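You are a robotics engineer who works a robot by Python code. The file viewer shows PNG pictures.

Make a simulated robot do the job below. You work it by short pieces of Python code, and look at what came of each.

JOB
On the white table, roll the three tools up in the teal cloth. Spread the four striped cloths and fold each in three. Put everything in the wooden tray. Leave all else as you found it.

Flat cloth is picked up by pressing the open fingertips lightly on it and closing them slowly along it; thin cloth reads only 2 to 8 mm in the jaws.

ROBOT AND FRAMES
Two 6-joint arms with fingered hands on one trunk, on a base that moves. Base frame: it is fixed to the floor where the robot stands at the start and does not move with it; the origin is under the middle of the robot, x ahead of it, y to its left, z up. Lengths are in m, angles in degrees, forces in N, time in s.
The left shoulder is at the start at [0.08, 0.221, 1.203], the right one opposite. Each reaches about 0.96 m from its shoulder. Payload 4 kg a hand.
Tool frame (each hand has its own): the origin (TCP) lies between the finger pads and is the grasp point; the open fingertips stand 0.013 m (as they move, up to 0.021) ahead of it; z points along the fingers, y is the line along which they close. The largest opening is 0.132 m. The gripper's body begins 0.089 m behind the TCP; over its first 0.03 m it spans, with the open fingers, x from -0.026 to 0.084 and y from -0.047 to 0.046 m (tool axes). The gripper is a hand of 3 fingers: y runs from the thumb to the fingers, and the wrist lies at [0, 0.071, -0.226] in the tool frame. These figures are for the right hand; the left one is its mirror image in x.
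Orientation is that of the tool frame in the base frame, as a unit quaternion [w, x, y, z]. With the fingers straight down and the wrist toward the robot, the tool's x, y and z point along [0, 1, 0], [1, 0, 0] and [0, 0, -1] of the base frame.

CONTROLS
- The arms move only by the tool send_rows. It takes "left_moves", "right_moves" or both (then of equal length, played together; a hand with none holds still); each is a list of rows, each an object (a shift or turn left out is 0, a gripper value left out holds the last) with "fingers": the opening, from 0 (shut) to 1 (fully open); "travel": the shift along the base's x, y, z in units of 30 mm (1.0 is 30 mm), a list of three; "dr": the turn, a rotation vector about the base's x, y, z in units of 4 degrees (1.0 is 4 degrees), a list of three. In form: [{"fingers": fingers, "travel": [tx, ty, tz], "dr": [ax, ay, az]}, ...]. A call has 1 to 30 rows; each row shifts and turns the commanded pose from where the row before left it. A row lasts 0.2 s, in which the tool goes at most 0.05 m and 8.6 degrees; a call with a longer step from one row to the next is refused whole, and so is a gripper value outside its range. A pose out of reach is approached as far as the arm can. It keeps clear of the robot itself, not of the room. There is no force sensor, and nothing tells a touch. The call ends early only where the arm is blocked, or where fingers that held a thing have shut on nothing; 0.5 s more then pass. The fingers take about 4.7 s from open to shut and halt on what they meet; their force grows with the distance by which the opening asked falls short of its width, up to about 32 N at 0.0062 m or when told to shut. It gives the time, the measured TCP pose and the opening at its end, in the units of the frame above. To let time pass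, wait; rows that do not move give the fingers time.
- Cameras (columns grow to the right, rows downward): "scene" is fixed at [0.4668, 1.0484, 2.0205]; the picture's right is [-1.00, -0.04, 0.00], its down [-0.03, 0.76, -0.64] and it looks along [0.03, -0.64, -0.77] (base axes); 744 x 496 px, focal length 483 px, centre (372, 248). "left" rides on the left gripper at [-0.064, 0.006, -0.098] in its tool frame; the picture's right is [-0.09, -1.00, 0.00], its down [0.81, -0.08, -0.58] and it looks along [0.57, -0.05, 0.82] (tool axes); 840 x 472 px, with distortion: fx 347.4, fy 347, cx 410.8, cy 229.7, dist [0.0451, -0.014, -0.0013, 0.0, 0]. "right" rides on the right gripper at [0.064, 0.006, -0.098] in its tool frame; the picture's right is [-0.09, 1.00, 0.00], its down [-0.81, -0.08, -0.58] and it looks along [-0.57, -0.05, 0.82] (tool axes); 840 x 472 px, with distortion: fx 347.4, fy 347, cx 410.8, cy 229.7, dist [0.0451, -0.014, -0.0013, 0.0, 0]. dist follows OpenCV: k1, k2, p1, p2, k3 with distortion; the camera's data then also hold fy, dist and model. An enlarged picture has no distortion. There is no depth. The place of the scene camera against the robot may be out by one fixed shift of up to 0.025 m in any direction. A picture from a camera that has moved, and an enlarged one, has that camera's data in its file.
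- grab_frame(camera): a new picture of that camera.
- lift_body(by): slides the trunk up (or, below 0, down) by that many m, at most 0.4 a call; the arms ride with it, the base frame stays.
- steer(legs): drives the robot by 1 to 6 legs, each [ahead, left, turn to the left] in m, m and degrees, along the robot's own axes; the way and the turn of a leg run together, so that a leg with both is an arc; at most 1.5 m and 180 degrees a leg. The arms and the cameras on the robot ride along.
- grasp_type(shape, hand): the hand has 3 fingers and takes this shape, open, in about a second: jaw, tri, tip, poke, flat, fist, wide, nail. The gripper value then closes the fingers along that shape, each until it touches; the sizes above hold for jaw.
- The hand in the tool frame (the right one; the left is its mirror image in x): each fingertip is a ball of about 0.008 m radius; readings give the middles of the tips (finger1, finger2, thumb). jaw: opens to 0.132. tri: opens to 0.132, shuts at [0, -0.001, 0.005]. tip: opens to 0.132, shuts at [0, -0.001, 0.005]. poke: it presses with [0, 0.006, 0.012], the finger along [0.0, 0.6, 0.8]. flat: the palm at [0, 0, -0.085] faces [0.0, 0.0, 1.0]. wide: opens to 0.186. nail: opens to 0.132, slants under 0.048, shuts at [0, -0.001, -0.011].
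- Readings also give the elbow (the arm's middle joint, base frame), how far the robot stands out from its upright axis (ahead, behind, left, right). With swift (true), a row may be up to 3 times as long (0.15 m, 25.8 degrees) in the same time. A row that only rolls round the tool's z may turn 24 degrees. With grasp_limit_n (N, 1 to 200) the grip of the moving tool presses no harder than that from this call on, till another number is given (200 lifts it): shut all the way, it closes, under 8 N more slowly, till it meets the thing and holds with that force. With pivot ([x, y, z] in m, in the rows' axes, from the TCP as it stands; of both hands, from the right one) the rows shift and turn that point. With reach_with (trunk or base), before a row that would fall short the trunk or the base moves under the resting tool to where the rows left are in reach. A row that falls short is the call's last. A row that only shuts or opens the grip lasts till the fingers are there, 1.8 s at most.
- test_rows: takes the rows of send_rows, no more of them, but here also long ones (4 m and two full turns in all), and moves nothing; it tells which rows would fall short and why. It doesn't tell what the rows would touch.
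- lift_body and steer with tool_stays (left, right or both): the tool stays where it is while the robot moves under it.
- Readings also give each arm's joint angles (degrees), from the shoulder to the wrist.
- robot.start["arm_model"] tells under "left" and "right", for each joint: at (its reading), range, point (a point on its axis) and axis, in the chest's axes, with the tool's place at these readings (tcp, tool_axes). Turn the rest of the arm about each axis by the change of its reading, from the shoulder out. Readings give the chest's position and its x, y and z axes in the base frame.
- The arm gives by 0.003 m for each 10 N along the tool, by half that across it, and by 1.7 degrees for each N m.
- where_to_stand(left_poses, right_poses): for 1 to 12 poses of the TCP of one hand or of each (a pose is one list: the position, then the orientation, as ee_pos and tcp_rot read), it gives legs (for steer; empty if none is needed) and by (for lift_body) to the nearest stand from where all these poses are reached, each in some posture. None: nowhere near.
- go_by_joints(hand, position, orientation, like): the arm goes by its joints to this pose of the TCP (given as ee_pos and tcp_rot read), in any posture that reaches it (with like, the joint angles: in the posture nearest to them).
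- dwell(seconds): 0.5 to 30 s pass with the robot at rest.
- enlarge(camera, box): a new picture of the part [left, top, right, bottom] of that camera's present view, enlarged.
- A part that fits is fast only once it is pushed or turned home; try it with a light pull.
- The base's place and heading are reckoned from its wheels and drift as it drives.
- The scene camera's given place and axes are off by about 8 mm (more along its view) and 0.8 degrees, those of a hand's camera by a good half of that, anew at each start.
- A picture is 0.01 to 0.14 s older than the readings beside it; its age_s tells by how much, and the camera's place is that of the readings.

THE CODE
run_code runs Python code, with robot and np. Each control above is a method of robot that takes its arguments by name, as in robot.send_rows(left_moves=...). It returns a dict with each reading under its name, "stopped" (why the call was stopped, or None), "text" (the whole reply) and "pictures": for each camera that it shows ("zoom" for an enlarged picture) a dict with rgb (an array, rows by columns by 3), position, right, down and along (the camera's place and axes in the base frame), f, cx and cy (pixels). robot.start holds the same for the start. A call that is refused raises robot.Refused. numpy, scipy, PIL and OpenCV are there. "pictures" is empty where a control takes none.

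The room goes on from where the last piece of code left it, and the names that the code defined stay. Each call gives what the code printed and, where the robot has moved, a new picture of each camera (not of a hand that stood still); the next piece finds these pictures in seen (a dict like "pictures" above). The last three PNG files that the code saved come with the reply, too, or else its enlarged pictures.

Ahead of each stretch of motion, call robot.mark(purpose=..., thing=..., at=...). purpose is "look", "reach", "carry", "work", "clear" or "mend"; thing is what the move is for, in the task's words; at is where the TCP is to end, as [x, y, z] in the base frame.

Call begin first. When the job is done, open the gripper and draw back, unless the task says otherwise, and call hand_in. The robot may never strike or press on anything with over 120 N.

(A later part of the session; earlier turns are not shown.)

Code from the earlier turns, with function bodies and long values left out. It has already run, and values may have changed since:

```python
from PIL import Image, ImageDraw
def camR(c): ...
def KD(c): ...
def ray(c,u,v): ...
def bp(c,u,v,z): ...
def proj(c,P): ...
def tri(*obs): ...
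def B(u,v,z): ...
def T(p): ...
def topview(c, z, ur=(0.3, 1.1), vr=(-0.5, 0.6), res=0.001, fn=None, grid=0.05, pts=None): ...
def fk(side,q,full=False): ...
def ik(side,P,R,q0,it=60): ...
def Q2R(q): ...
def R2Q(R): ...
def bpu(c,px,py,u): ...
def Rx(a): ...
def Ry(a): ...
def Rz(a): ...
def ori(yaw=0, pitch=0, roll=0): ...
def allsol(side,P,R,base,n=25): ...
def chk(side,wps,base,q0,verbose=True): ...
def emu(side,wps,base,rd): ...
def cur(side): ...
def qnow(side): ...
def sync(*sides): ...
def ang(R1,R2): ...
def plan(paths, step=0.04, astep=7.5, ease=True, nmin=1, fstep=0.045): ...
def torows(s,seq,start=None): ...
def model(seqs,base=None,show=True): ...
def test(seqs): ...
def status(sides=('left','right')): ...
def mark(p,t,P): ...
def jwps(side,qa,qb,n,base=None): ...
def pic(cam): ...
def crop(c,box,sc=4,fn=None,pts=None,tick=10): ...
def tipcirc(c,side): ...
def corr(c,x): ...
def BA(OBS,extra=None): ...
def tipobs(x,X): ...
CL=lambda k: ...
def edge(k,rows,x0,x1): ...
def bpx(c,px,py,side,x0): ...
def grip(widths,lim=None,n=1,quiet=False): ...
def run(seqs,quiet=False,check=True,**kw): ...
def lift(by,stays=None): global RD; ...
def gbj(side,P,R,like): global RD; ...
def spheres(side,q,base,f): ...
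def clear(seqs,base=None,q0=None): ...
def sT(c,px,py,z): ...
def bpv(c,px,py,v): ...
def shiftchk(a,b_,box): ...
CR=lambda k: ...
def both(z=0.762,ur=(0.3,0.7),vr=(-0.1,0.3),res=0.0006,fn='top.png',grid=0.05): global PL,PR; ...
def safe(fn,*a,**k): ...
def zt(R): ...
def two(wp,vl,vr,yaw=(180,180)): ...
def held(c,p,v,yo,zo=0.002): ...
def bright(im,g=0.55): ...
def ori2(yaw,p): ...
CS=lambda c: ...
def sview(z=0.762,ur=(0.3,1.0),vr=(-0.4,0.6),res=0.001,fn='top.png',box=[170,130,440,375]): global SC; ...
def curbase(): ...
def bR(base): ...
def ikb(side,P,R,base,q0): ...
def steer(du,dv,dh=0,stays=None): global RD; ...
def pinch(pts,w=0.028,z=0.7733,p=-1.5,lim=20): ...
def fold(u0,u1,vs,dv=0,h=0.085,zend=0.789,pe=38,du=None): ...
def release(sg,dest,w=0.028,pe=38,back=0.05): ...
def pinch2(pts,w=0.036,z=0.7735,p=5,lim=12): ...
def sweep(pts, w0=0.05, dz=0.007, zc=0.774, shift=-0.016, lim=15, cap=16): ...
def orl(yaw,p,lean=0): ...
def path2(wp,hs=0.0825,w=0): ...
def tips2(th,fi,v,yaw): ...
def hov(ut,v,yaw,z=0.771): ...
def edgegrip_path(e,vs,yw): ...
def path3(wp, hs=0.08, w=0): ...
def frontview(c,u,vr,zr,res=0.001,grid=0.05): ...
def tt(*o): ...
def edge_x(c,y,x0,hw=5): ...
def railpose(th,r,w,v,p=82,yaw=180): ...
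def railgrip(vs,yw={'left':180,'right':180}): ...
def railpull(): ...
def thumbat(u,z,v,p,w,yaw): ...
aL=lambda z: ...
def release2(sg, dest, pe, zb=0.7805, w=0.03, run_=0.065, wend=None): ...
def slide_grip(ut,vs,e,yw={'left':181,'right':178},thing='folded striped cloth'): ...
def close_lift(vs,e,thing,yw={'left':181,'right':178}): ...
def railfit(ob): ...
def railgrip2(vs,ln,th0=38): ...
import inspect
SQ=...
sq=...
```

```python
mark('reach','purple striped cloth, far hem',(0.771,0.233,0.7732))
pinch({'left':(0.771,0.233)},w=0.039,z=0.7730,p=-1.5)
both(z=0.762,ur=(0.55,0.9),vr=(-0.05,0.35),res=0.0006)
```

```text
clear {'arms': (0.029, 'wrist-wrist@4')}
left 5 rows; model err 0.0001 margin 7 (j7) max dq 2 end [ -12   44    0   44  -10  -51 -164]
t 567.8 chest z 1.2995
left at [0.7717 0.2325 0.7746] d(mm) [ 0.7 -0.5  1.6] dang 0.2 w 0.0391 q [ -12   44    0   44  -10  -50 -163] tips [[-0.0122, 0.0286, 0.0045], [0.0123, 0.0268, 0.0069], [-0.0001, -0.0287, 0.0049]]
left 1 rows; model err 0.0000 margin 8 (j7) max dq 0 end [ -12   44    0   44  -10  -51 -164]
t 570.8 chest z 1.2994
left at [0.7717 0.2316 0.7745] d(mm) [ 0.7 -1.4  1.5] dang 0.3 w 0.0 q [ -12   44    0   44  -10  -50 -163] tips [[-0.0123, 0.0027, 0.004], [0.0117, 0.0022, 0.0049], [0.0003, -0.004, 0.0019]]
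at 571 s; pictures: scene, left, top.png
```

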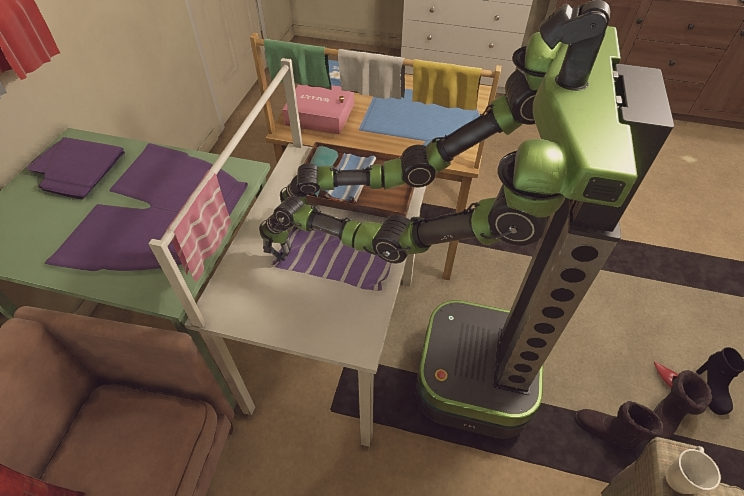

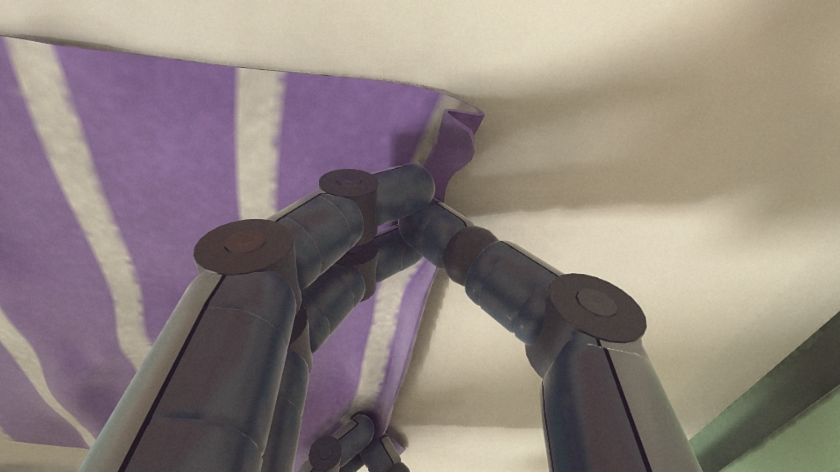

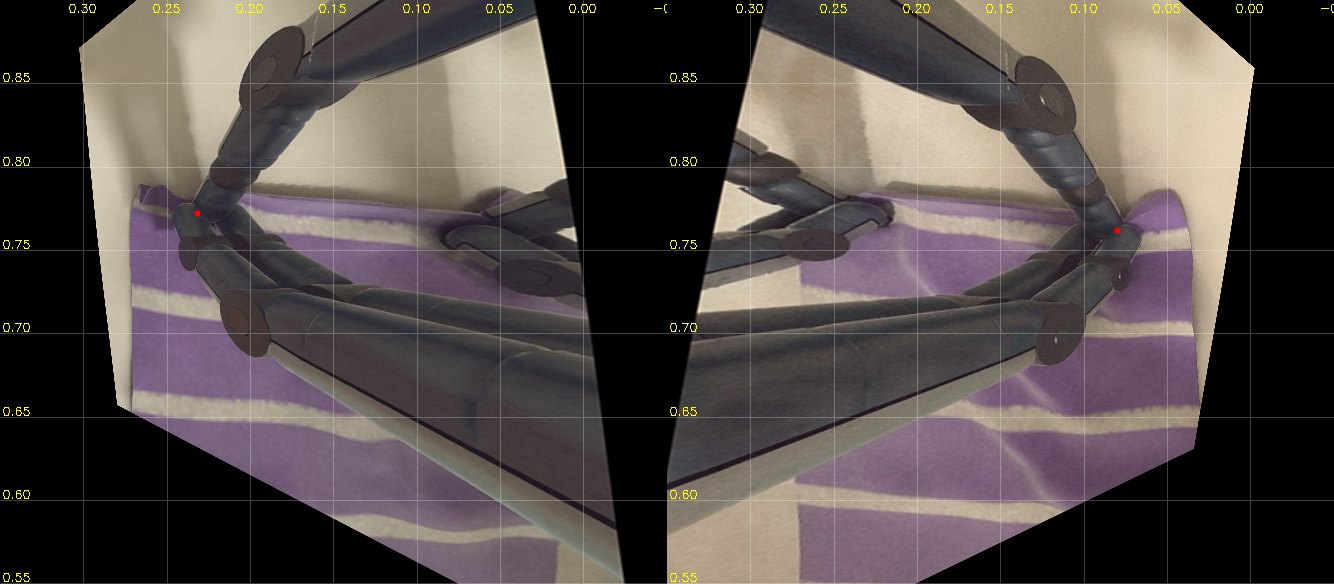

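```python
a=robot.enlarge(camera='left',box=[340,80,520,300])['pictures']['zoom']['rgb']
b=robot.enlarge(camera='right',box=[370,380,490,472])['pictures']['zoom']['rgb']
Image.fromarray(a).save('a.png');Image.fromarray(b).save('b.png')
sview(z=0.762,ur=(0.3,1.0),vr=(-0.1,0.4),res=0.0008,fn='top2.png')
```

```text
at 575 s; pictures: a.png, b.png, top2.png
```

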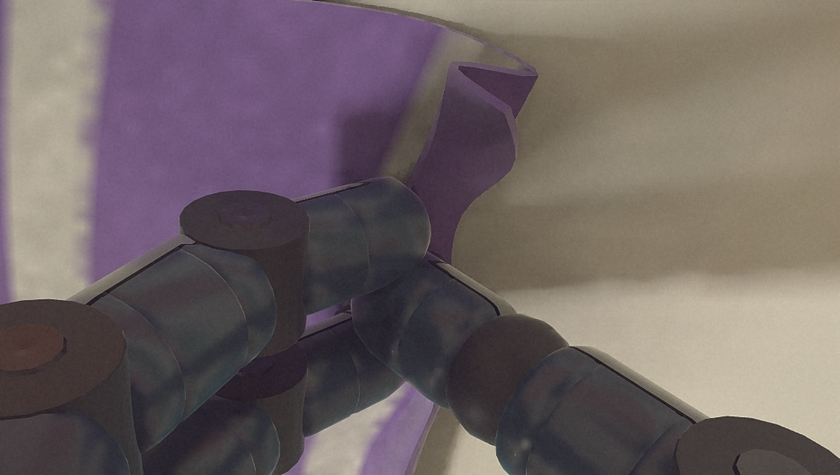

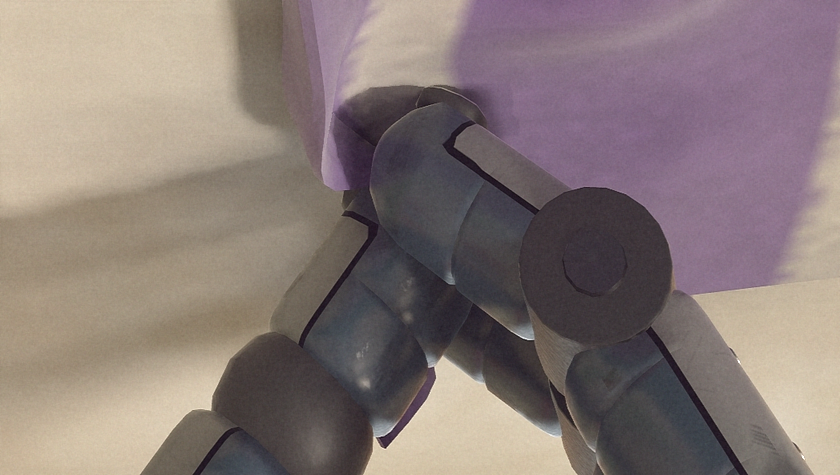

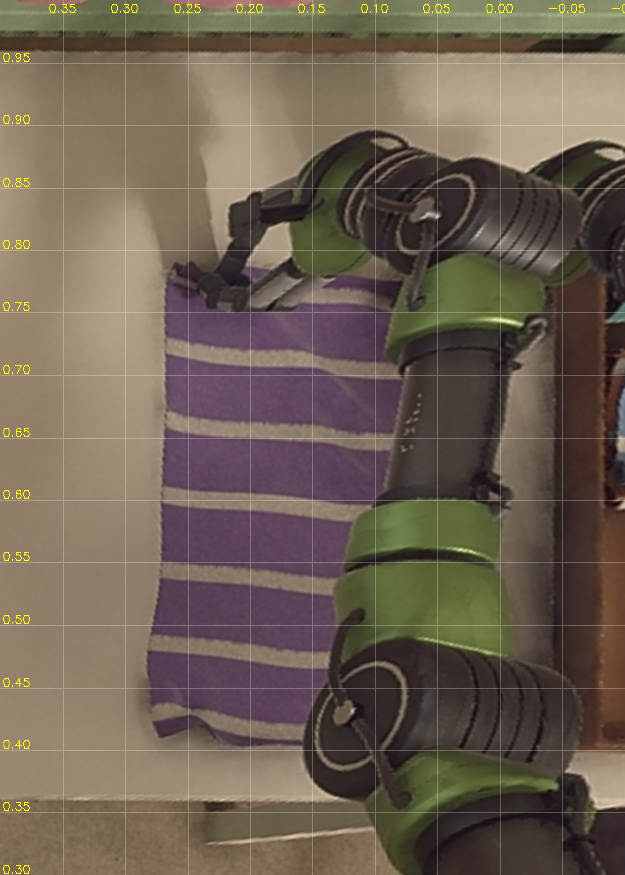

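```python
mark('work','purple striped cloth, fold the far third',(0.559,0.074,0.787))
SQ=fold(0.7665,0.5665,{'left':0.2335,'right':0.078},dv=-0.003,h=0.075,zend=0.787,pe=35,du={'left':(0.0045,0.0075),'right':(-0.0045,-0.0075)})
clear(SQ)
safe(run,{s:SQ[s][:4] for s in SQ},grasp_limit_n=20)
```

```text
clear {'table': (0.034, 'r.k1@15'), 'arms': (0.029, 'wrist-wrist@0')}
left 4 rows; model err 0.0000 margin 8 (j7) max dq 10 end [ -13   32    0   71  -12  -56 -164]
right 4 rows; model err 0.0000 margin 16 (j7) max dq 10 end [ -17   32    0   70  -18  -58 -156]
t 576.2 chest z 1.2995
left at [0.75   0.2331 0.8188] d(mm) [-0.5 -0.1 -0.3] dang 0.3 w 0.0 q [ -13   32    0   70  -12  -56 -164] tips [[-0.0121, 0.0016, 0.0043], [0.0126, 0.0003, 0.0039], [0.0004, -0.0028, 0.001]]
right at [0.7409 0.0773 0.8186] d(mm) [ 0.  -0.4  0. ] dang 0.3 w 0.0 q [ -17   32    0   70  -18  -57 -156] tips [[0.012, 0.005, 0.0065], [-0.0116, 0.0057, 0.0063], [0.0008, -0.0039, 0.0042]]
at 576 s; pictures: scene, right, left
```

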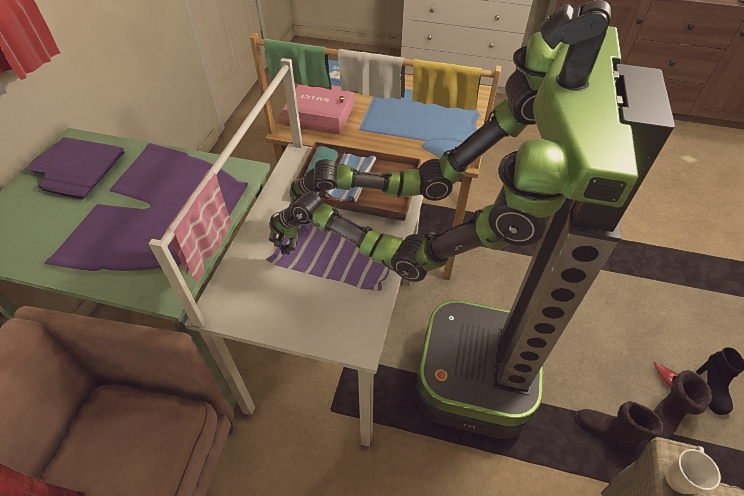

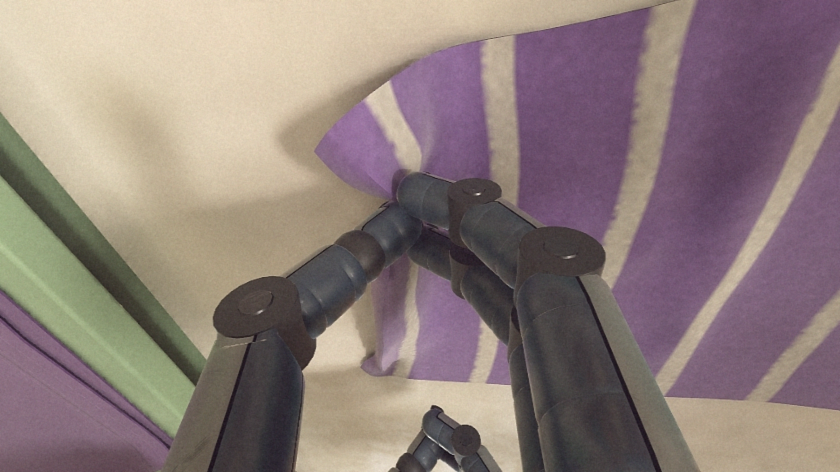

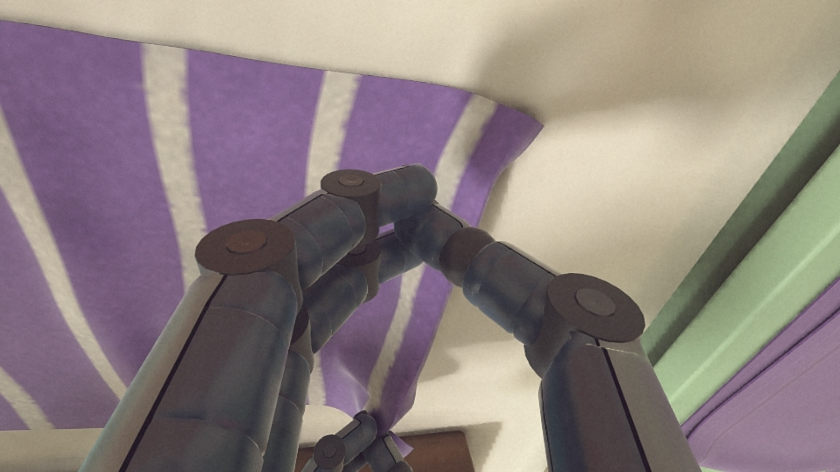

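```python
mark('mend','purple striped cloth, far hem (left pinch slipped)',(0.782,0.231,0.80))
sq=plan({'left':[((0.768,0.232,0.812),ori(181,3),0.028),((0.782,0.231,0.798),ori(181,-1.5),0.049)],
         'right':[((0.762,0.078,0.798),ori(176,3),0),((0.779,0.079,0.7785),ori(176,-1.5),0)]},step=[0.018,0.012],fstep=0.043)
clear(sq);safe(run,sq,grasp_limit_n=20)
both(z=0.762,ur=(0.55,0.9),vr=(-0.05,0.35),res=0.0006)
```

```text
clear {'arms': (0.027, 'wrist-wrist@8')}
left 10 rows; model err 0.0001 margin 8 (j7) max dq 4 end [ -12   46    0   44  -10  -53 -164]
right 10 rows; model err 0.0001 margin 16 (j7) max dq 6 end [ -15   50    0   34  -16  -48 -154]
t 578.9 chest z 1.2994
left at [0.7822 0.2305 0.7981] d(mm) [ 0.2 -0.5  0.1] dang 0.3 w 0.0481 q [ -12   46    0   45  -10  -52 -164] tips [[-0.0118, 0.0321, 0.0061], [0.0126, 0.0323, 0.0063], [0.0001, -0.034, 0.0036]]
right at [0.7787 0.0789 0.7786] d(mm) [-0.3 -0.1  0.1] dang 0.3 w 0.0 q [ -15   49    0   36  -16  -48 -154] tips [[0.012, 0.005, 0.0065], [-0.0116, 0.0057, 0.0063], [0.0008, -0.0039, 0.0042]]
at 579 s; pictures: scene, right, left, top.png
```

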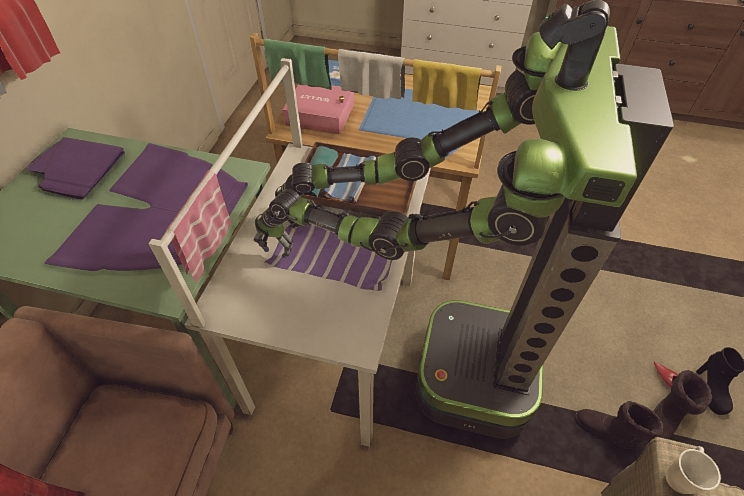

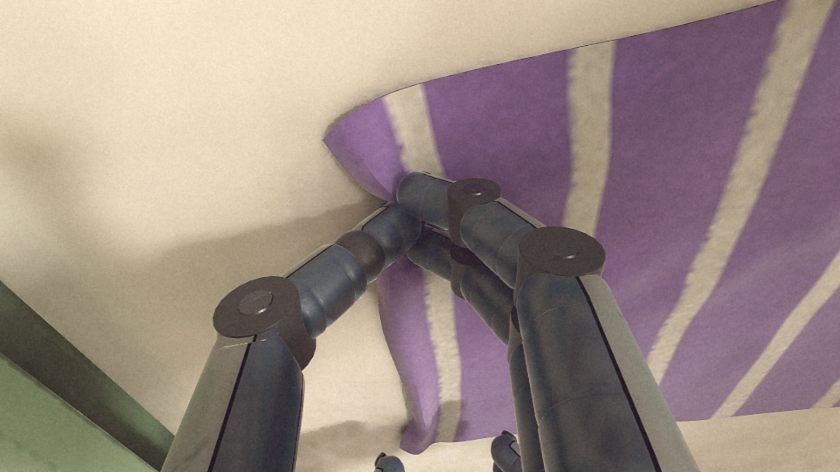

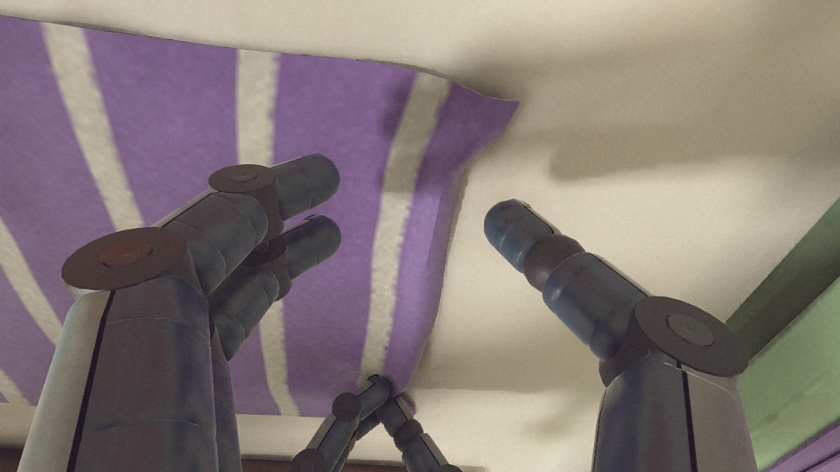

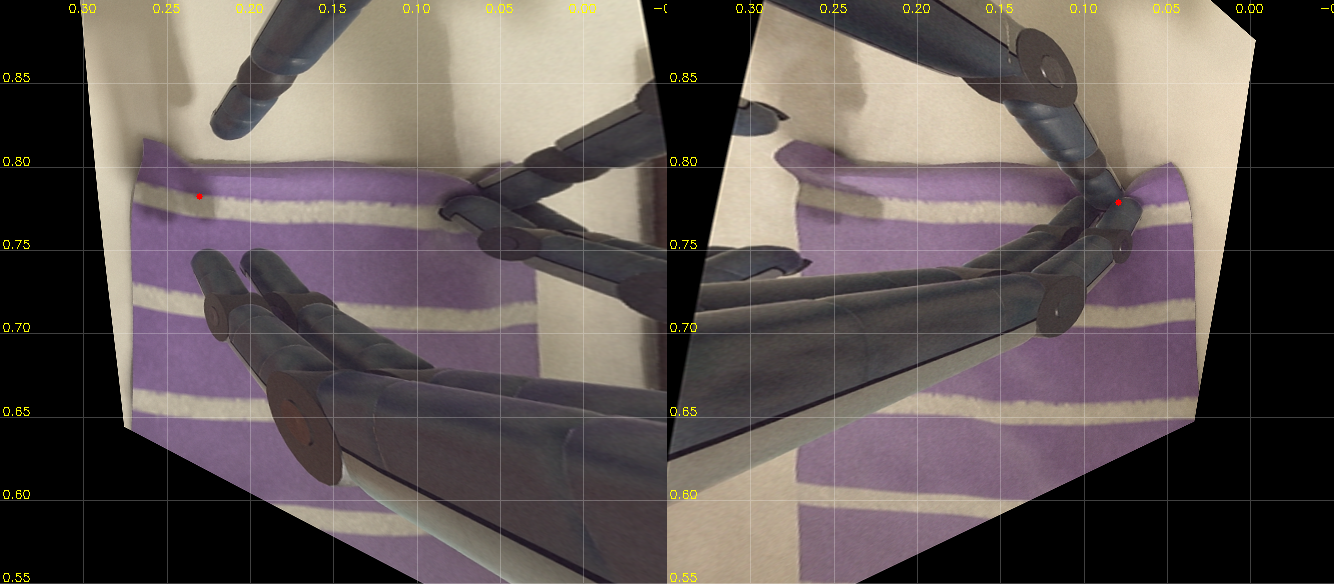

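```python
a=robot.enlarge(camera='left',box=[350,60,560,260])['pictures']['zoom']['rgb']
b=robot.enlarge(camera='right',box=[350,350,490,472])['pictures']['zoom']['rgb']
Image.fromarray(a).save('a.png');Image.fromarray(b).save('b.png')
c=robot.enlarge(camera='scene',box=[240,225,320,285])['pictures']['zoom']['rgb'];Image.fromarray(c).save('c.png')
```

```text
at 579 s; pictures: a.png, b.png, c.png
```

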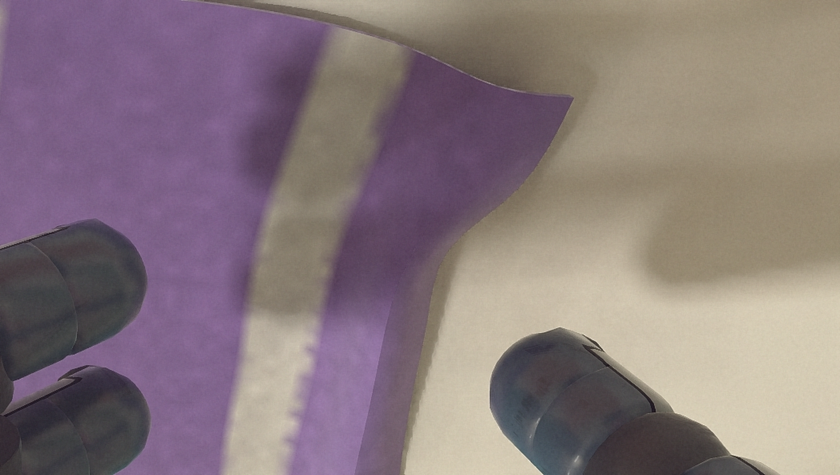

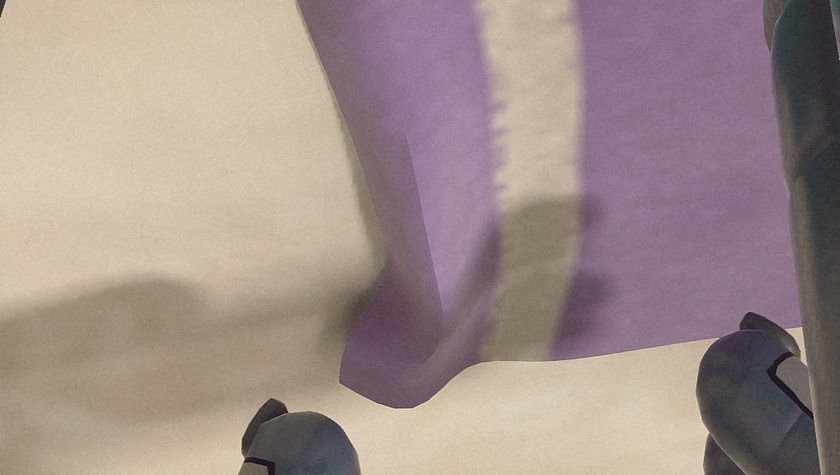

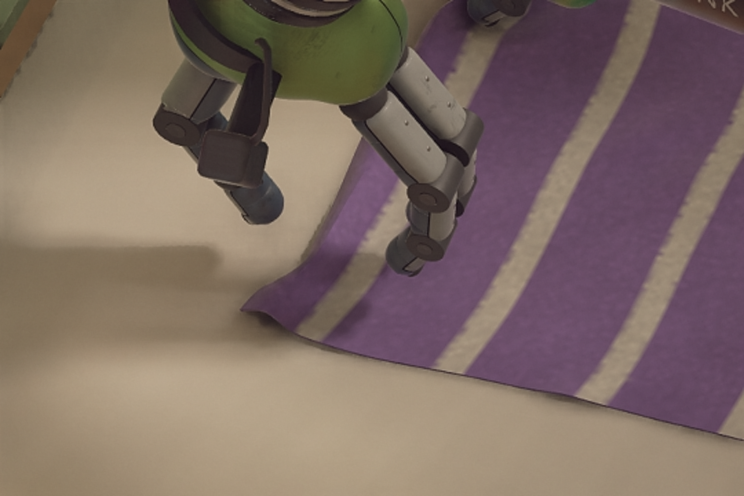

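```python
mark('reach','purple striped cloth, far hem',(0.762,0.23,0.7732))
o=ori(181,-1.5)
sq=plan({'left':[((0.777,0.23,0.785),o,0.049),((0.777,0.23,0.7730),o,0.049)]},step=[0.012,0.006]);clear(sq);safe(run,sq)
sq=plan({'left':[((0.763,0.23,0.7730),o,0.0)]},step=0.01,fstep=0.04,ease=False);safe(run,sq,grasp_limit_n=20,quiet=True)
safe(grip,{'left':0},20)
a=robot.enlarge(camera='left',box=[340,80,520,300])['pictures']['zoom']['rgb']
b=robot.enlarge(camera='right',box=[370,380,490,472])['pictures']['zoom']['rgb']
Image.fromarray(a).save('a.png');Image.fromarray(b).save('b.png')
```

```text
clear {'arms': (0.025, 'wrist-wrist@2')}
left 5 rows; model err 0.0001 margin 8 (j7) max dq 1 end [ -12   46    0   41  -10  -49 -163]
t 580.4 chest z 1.2995
left at [0.7774 0.2294 0.7746] d(mm) [ 0.4 -0.6  1.6] dang 0.4 w 0.0484 q [ -12   45    0   41  -11  -49 -163] tips [[-0.0118, 0.0321, 0.0061], [0.0126, 0.0323, 0.0063], [0.0001, -0.034, 0.0036]]
left 1 rows; model err 0.0000 margin 9 (j7) max dq 1 end [ -12   42    0   48  -10  -52 -163]
t 583.6 chest z 1.2994
left at [0.7632 0.2302 0.7737] d(mm) [0.2 0.2 0.7] dang 0.4 w 0.002 q [ -12   42    0   48  -10  -52 -163] tips [[-0.0123, 0.0025, 0.0019], [0.0123, 0.003, 0.0024], [0.0, -0.002, 0.0009]]
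at 584 s; pictures: scene, left, a.png, b.png
```

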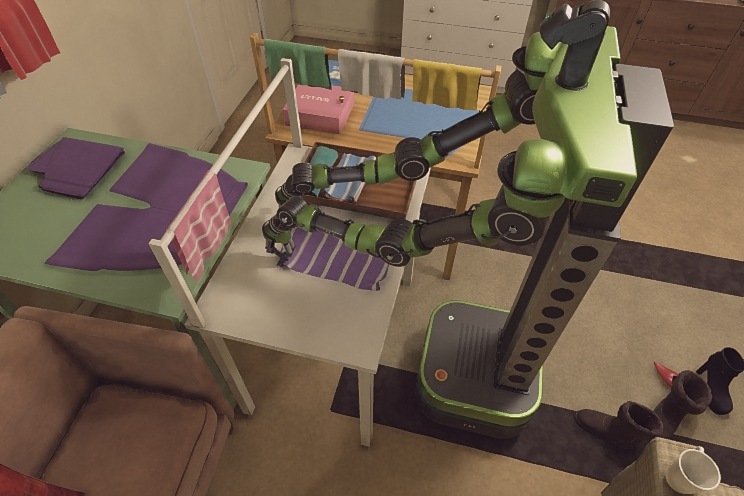

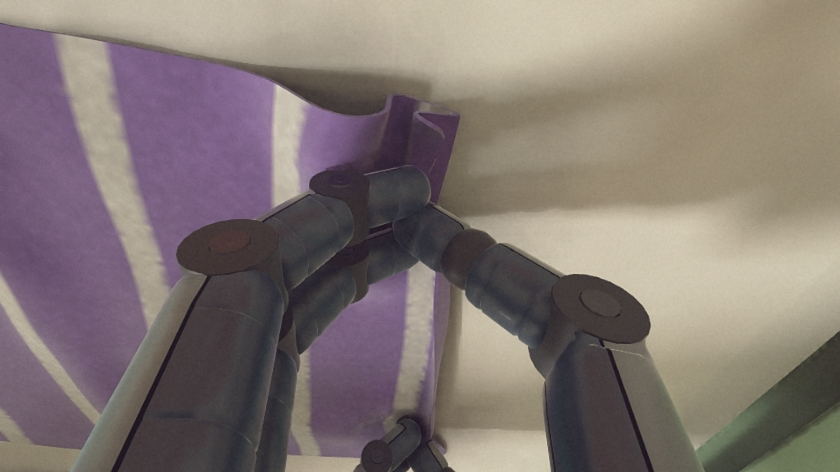

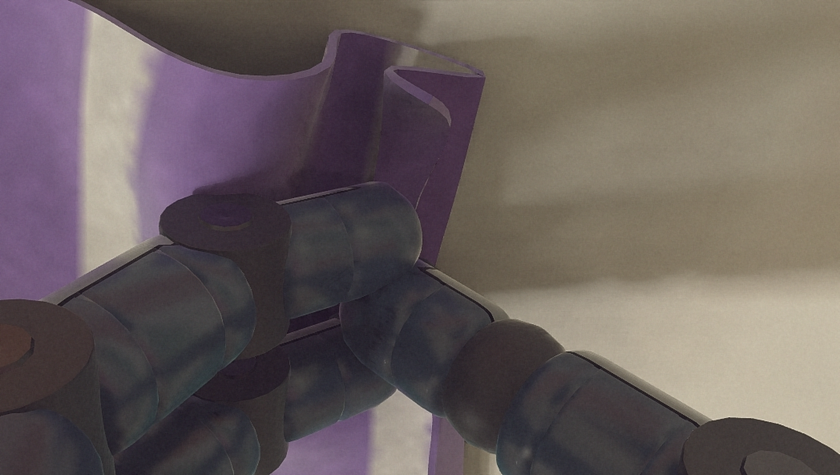

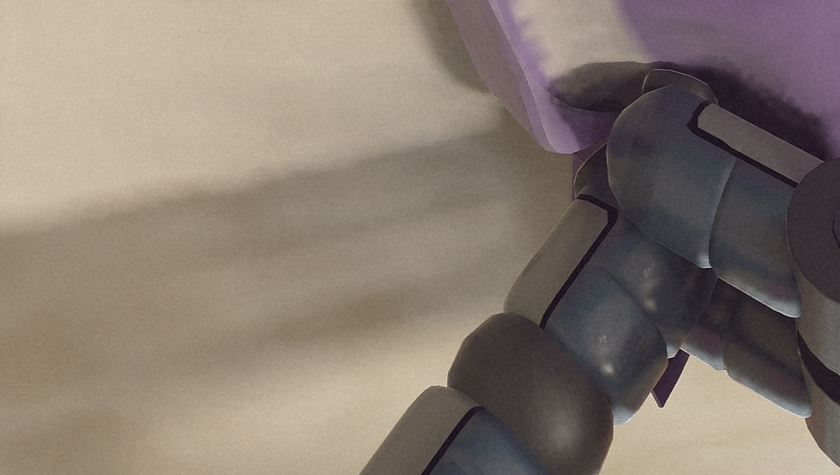

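```python
sview(z=0.762,ur=(0.3,1.0),vr=(-0.1,0.4),res=0.0008,fn='top2.png')
mark('work','purple striped cloth, fold the far third',(0.565,0.074,0.787))
SQ=fold(0.771,0.574,{'left':0.231,'right':0.078},dv=-0.003,h=0.075,zend=0.787,pe=35,du={'left':(-0.008,0.004),'right':(0.008,-0.004)})
clear(SQ)
safe(run,{s:SQ[s][:3] for s in SQ},grasp_limit_n=20)
```

```text
clear {'table': (0.034, 'r.k1@15'), 'arms': (0.026, 'wrist-wrist@0')}
left 3 rows; model err 0.0000 margin 8 (j7) max dq 7 end [ -13   35    0   63  -11  -56 -164]
right 3 rows; model err 0.0000 margin 17 (j7) max dq 8 end [ -16   40    0   55  -17  -53 -155]
t 584.8 chest z 1.2994
left at [0.7547 0.2305 0.8024] d(mm) [-0.4 -0.4 -0. ] dang 0.2 w 0.0005 q [ -13   35    0   63  -11  -55 -164] tips [[-0.0123, 0.0035, 0.0032], [0.0123, 0.003, 0.0024], [0.0, -0.002, 0.0009]]
right at [0.77   0.0781 0.8019] d(mm) [-0.1  0.3 -0. ] dang 0.3 w 0.0 q [ -16   40    0   54  -17  -53 -155] tips [[0.012, 0.005, 0.0065], [-0.0116, 0.0057, 0.0063], [0.0008, -0.0039, 0.0042]]
at 585 s; pictures: scene, right, left, top2.png
```

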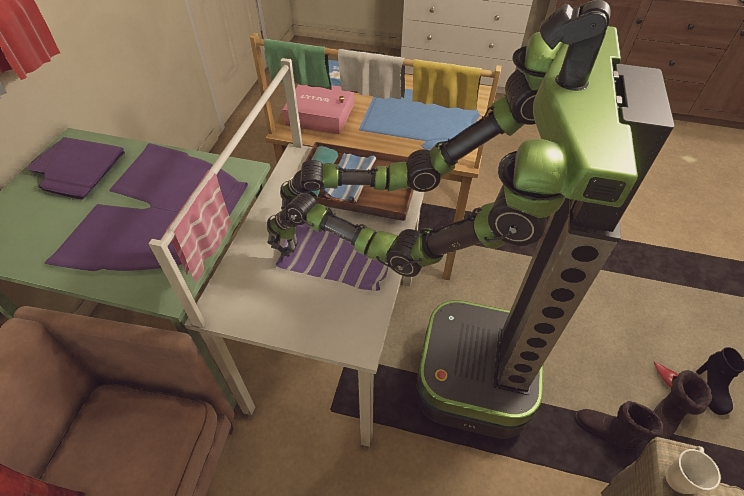

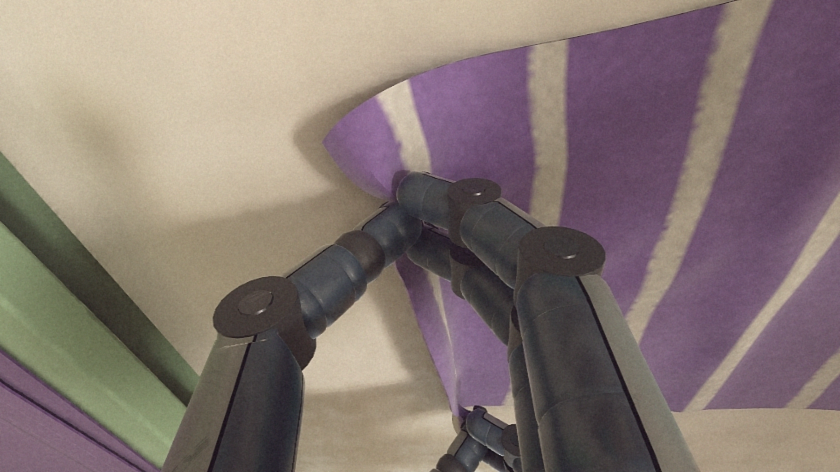

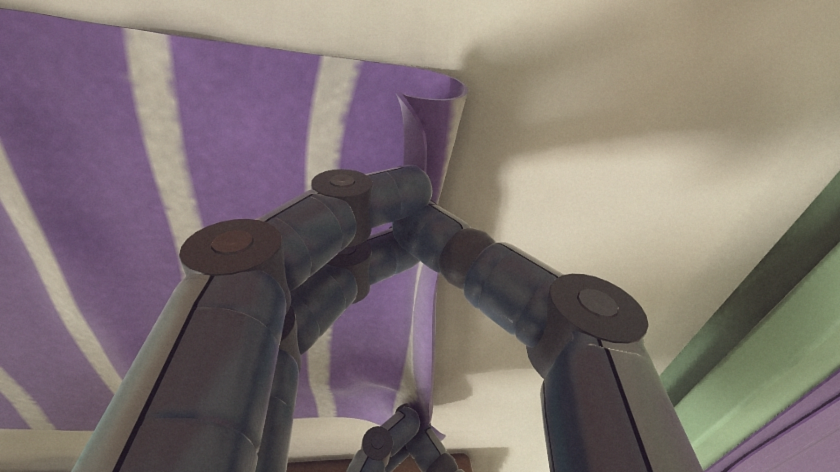

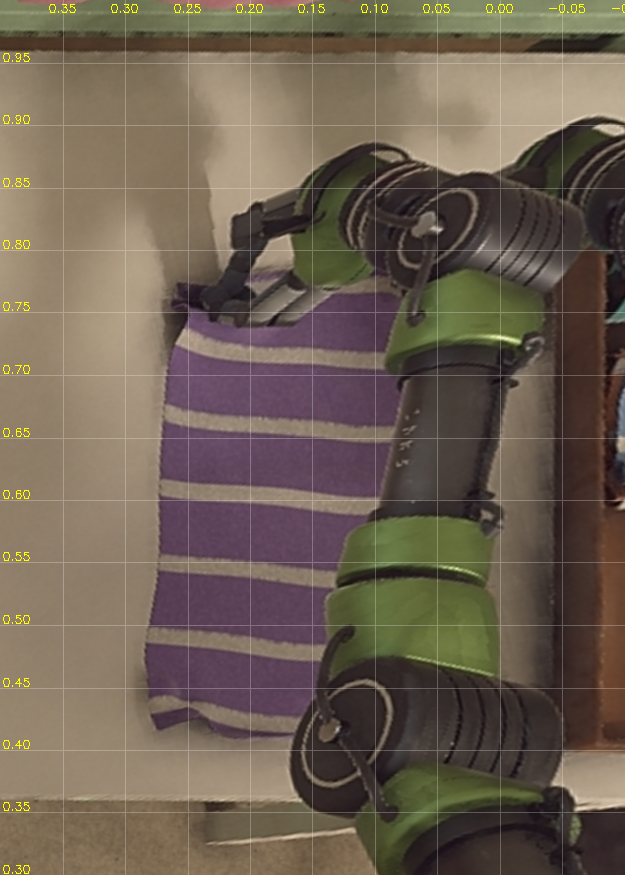

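```python
safe(run,{s:SQ[s][3:] for s in SQ},grasp_limit_n=20)
sview(z=0.764,ur=(0.3,1.0),vr=(-0.1,0.4),res=0.0008,fn='top2.png')
```

```text
left 13 rows; model err 0.0000 margin 8 (j7) max dq 9 end [ -24   -8    0  107  -46  -34 -132]
right 13 rows; model err 0.0001 margin 17 (j7) max dq 11 end [ -29   -7    0  106  -53  -40 -123]
STOPPED stopped in row 7 (left hand): the held thing left the tool; the commanded pose is now the measured one
left at [0.6471 0.229  0.8419] d(mm) [69.1  1.  54.9] dang 7.9 w 0.0 q [ -18    6    0  104  -25  -47 -154] tips [[-0.0123, 0.0058, 0.0053], [0.0117, 0.0045, 0.0048], [0.0, -0.0069, 0.0023]]
right at [0.6481 0.0761 0.8415] d(mm) [78.1  1.1 54.5] dang 8.0 w 0.0 q [ -23    8    0  102  -32  -49 -145] tips [[0.012, 0.005, 0.0065], [-0.0116, 0.0057, 0.0063], [0.0008, -0.0039, 0.0042]]
at 587 s; pictures: scene, right, left, top2.png
```

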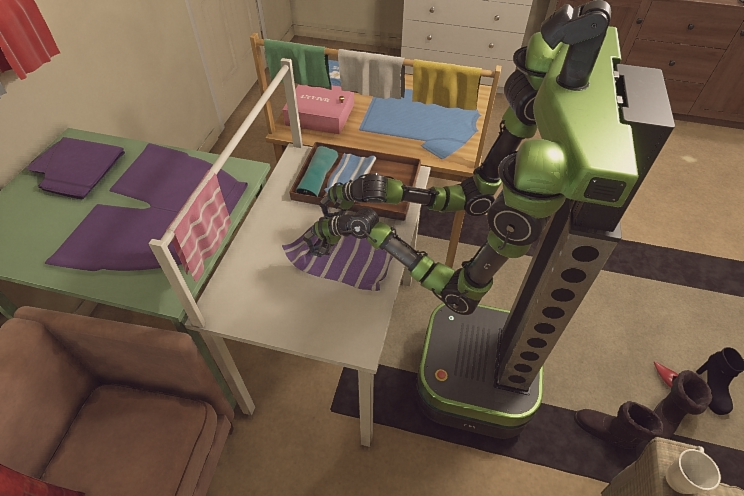

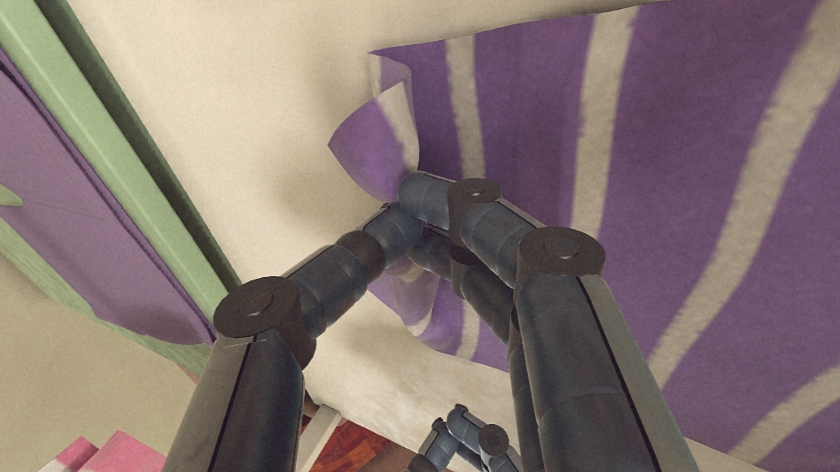

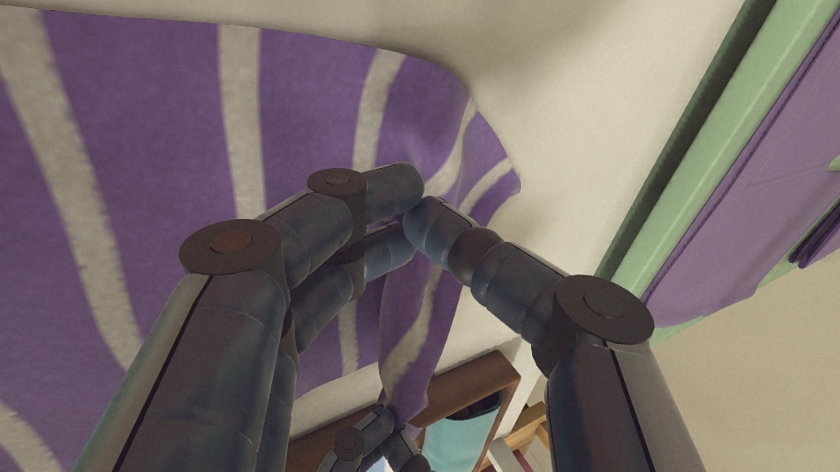

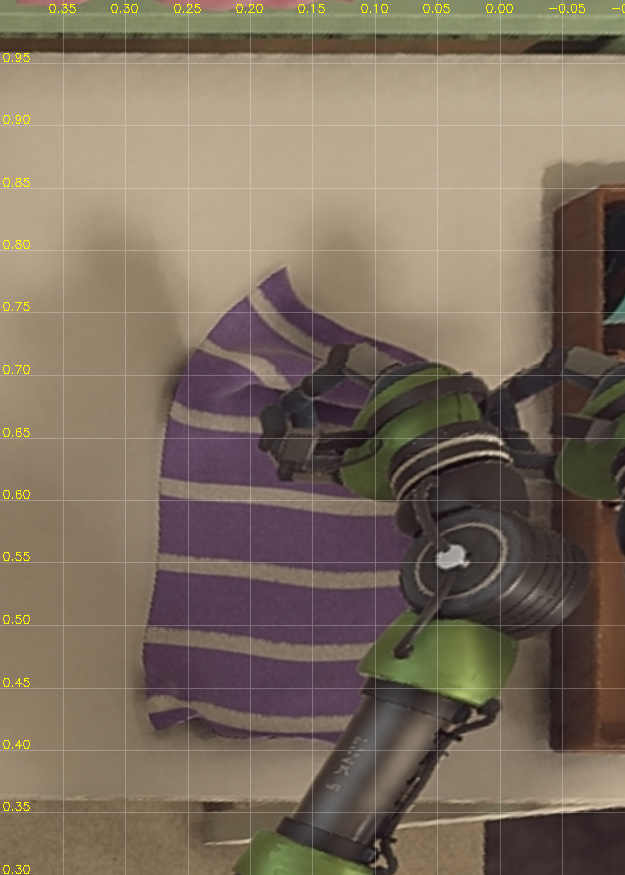

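```python
sync()
mark('mend','purple striped cloth, far hem (left pinch slipped)',(0.782,0.232,0.80))
sq=plan({'left':[((0.70,0.231,0.85),ori(181,16),0.012),((0.76,0.232,0.826),ori(181,5),0.026),((0.78,0.232,0.80),ori(181,-1.5),0.035)],
         'right':[((0.70,0.076,0.842),ori(176,16),0),((0.762,0.076,0.812),ori(176,5),0),((0.79,0.076,0.785),ori(176,-1.5),0)]},step=[0.022,0.022,0.013],fstep=0.043,astep=6)
clear(sq);safe(run,sq,grasp_limit_n=20)
both(z=0.762,ur=(0.55,0.9),vr=(-0.05,0.35),res=0.0006)
sview(z=0.762,ur=(0.3,1.0),vr=(-0.1,0.4),res=0.0008,fn='top2.png')
```

```text
clear {'rail': (0.049, 'r.palmT@9'), 'arms': (0.027, 'wrist-wrist@0')}
left 10 rows; model err 0.0000 margin 7 (j7) max dq 9 end [ -11   46    0   45  -10  -53 -164]
right 10 rows; model err 0.0001 margin 16 (j7) max dq 11 end [ -15   54    0   27  -16  -45 -154]
t 589.5 chest z 1.2994
left at [0.7802 0.2315 0.8008] d(mm) [ 0.2 -0.5  0.8] dang 0.1 w 0.0339 q [ -12   45    0   46  -10  -54 -164] tips [[-0.0122, 0.025, 0.006], [0.0123, 0.0241, 0.006], [0.0002, -0.0266, 0.0042]]
right at [0.79   0.0769 0.7854] d(mm) [0.  0.9 0.4] dang 0.3 w 0.0 q [ -15   52    0   30  -16  -46 -154] tips [[0.0124, 0.0044, 0.0045], [-0.0116, 0.0057, 0.0063], [0.0008, -0.0039, 0.0042]]
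at 590 s; pictures: scene, right, left, top.png, top2.png
```

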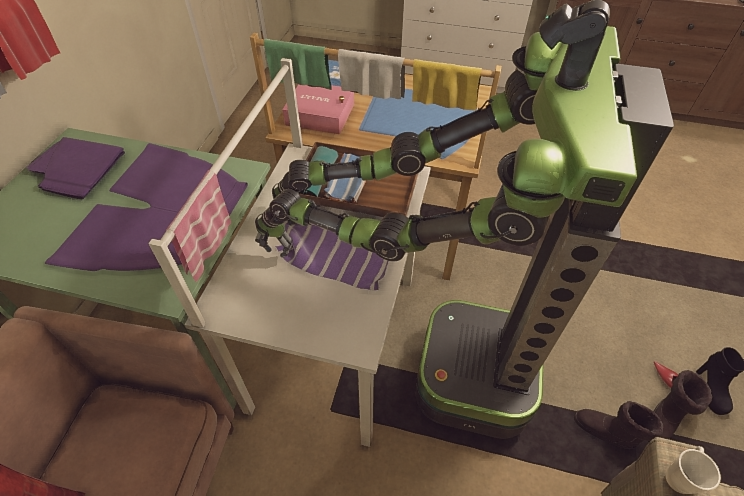

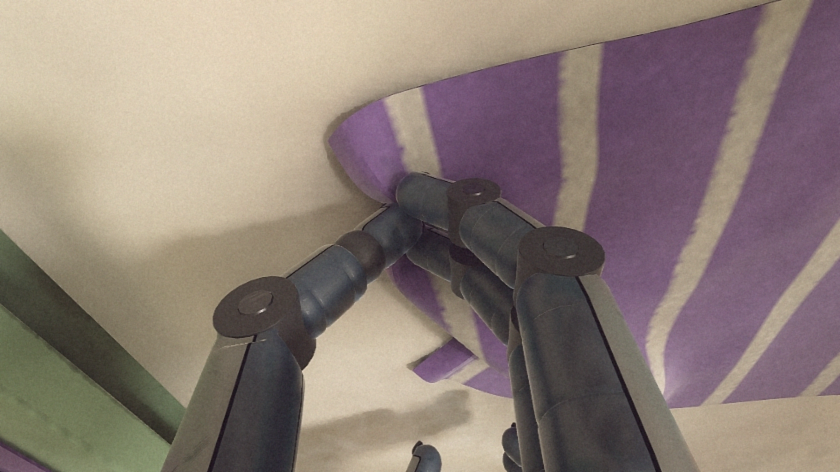

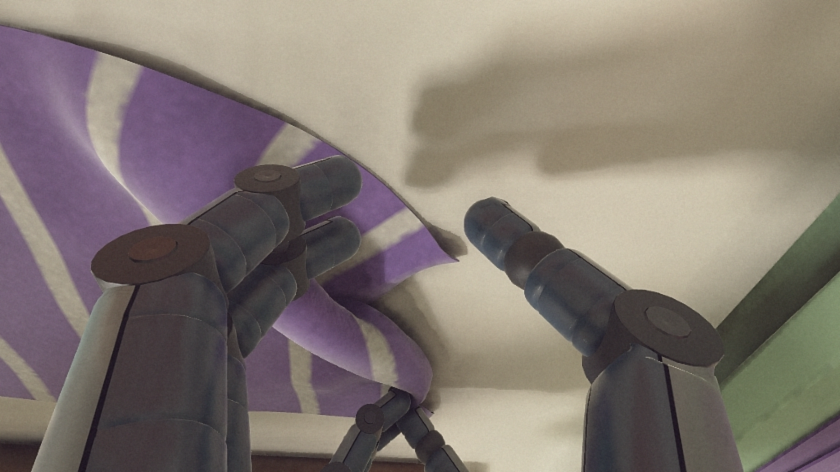

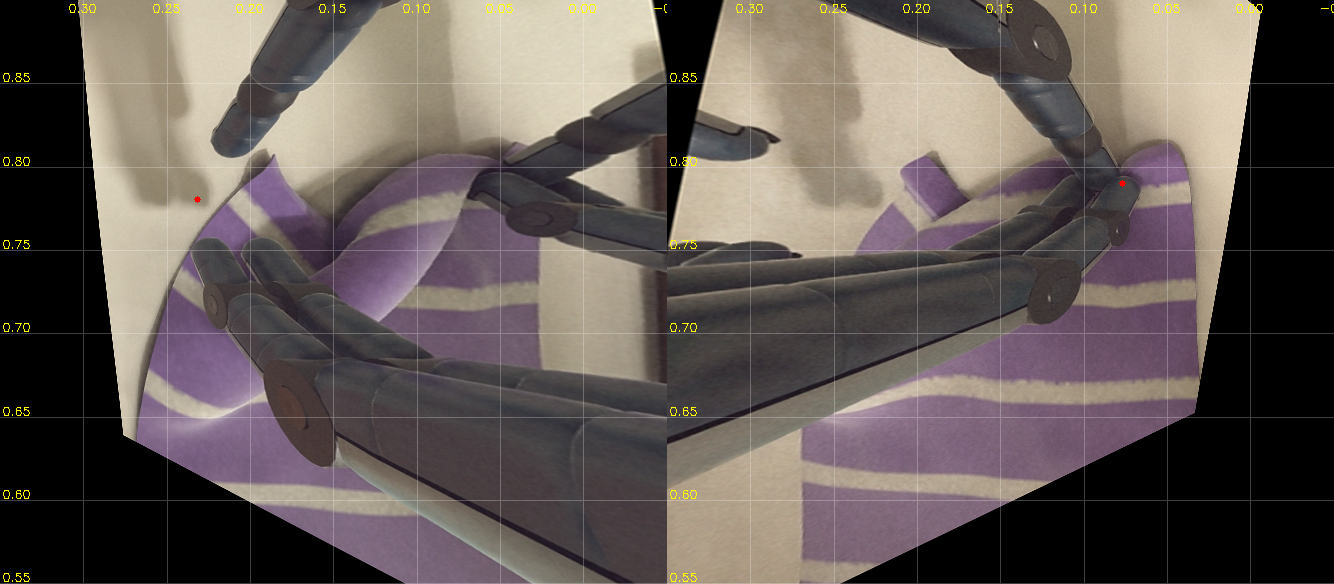

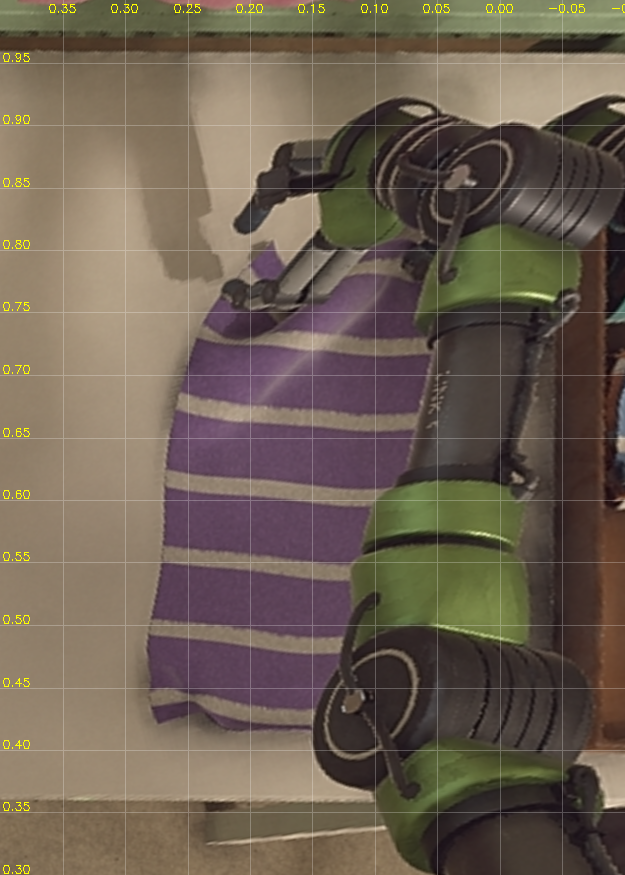

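```python
print(np.round(ori(181,0),2));print(np.round(ori(143,0),2));print(np.round(orl(176,0,-8),2))
o=ori(143,-1.5)
sq=plan({'left':[((0.764,0.196,0.795),o,0.035),((0.762,0.194,0.785),o,0.035),((0.762,0.194,0.7735),o,0.035)]},step=[0.016,0.01,0.006]);clear(sq);model(sq)
PL=CL(pic('left'));PR=CR(pic('right'))
a=robot.enlarge(camera='left',box=[250,90,500,340])['pictures']['zoom']['rgb']
b=robot.enlarge(camera='right',box=[380,300,530,420])['pictures']['zoom']['rgb']
Image.fromarray(a).save('a.png');Image.fromarray(b).save('b.png')
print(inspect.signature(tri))
```

```text
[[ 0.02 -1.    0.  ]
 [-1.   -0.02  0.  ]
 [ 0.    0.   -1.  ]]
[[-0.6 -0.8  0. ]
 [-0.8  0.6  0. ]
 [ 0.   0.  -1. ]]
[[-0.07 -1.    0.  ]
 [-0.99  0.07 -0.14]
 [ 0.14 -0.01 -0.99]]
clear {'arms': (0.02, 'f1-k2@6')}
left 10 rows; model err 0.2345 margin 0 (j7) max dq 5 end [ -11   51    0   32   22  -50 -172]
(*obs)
at 590 s; pictures: a.png, b.png
```

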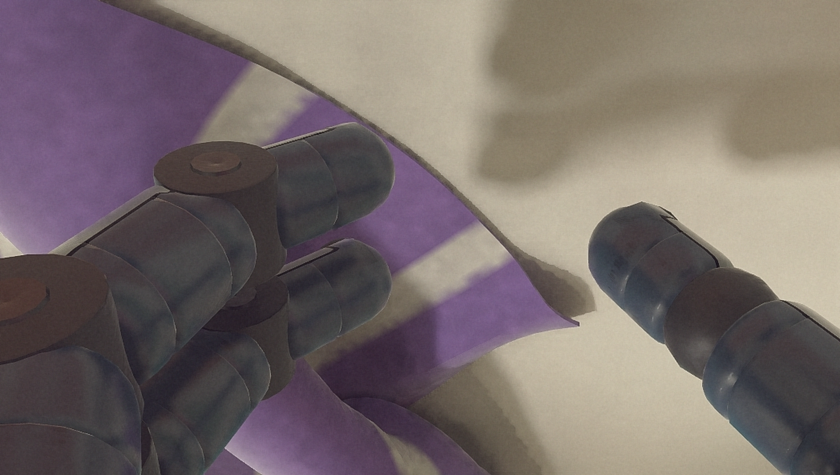

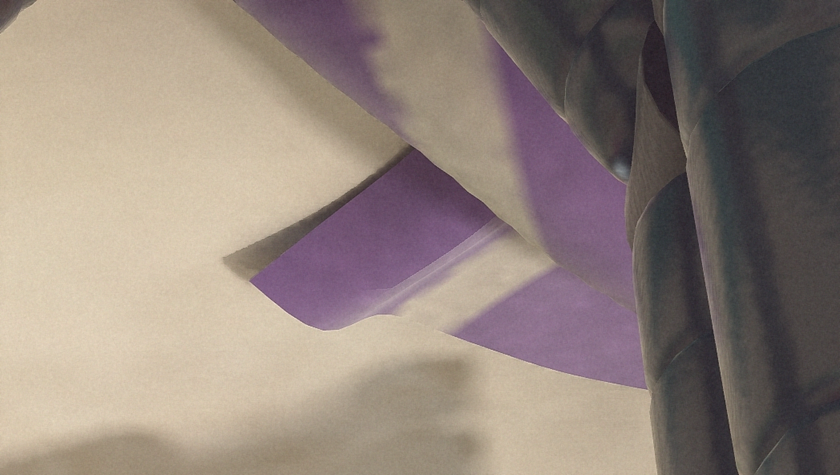

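```python
mark('mend','purple striped cloth, spread the far left corner',(0.787,0.258,0.779))
P={'left':[((0.774,0.205,0.792),ori(179,9),0.034),((0.773,0.202,0.7785),ori(179,10),0.034),((0.776,0.213,0.7785),ori(184,10),0.034),((0.789,0.259,0.7785),ori(205,10),0.034),((0.790,0.258,0.792),ori(203,8),0.034),((0.788,0.236,0.802),ori(183,-1.5),0.034)]}
sq=plan(P,step=[0.014,0.007,0.008,0.012,0.008,0.016],astep=6.5);clear(sq);safe(run,sq)
both(z=0.762,ur=(0.55,0.9),vr=(-0.05,0.35),res=0.0006)
```

```text
clear {'arms': (0.015, 'wrist-wrist@1')}
left 16 rows; model err 0.0001 margin 8 (j7) max dq 9 end [ -11   48    0   42  -11  -53 -162]
t 593.4 chest z 1.2994
left at [0.7875 0.2361 0.8023] d(mm) [-0.5  0.1  0.3] dang 0.3 w 0.0345 q [ -11   47    0   43  -12  -53 -161] tips [[-0.0111, 0.0246, 0.0045], [0.0123, 0.0241, 0.006], [0.0002, -0.0266, 0.0042]]
at 593 s; pictures: scene, left, top.png
```

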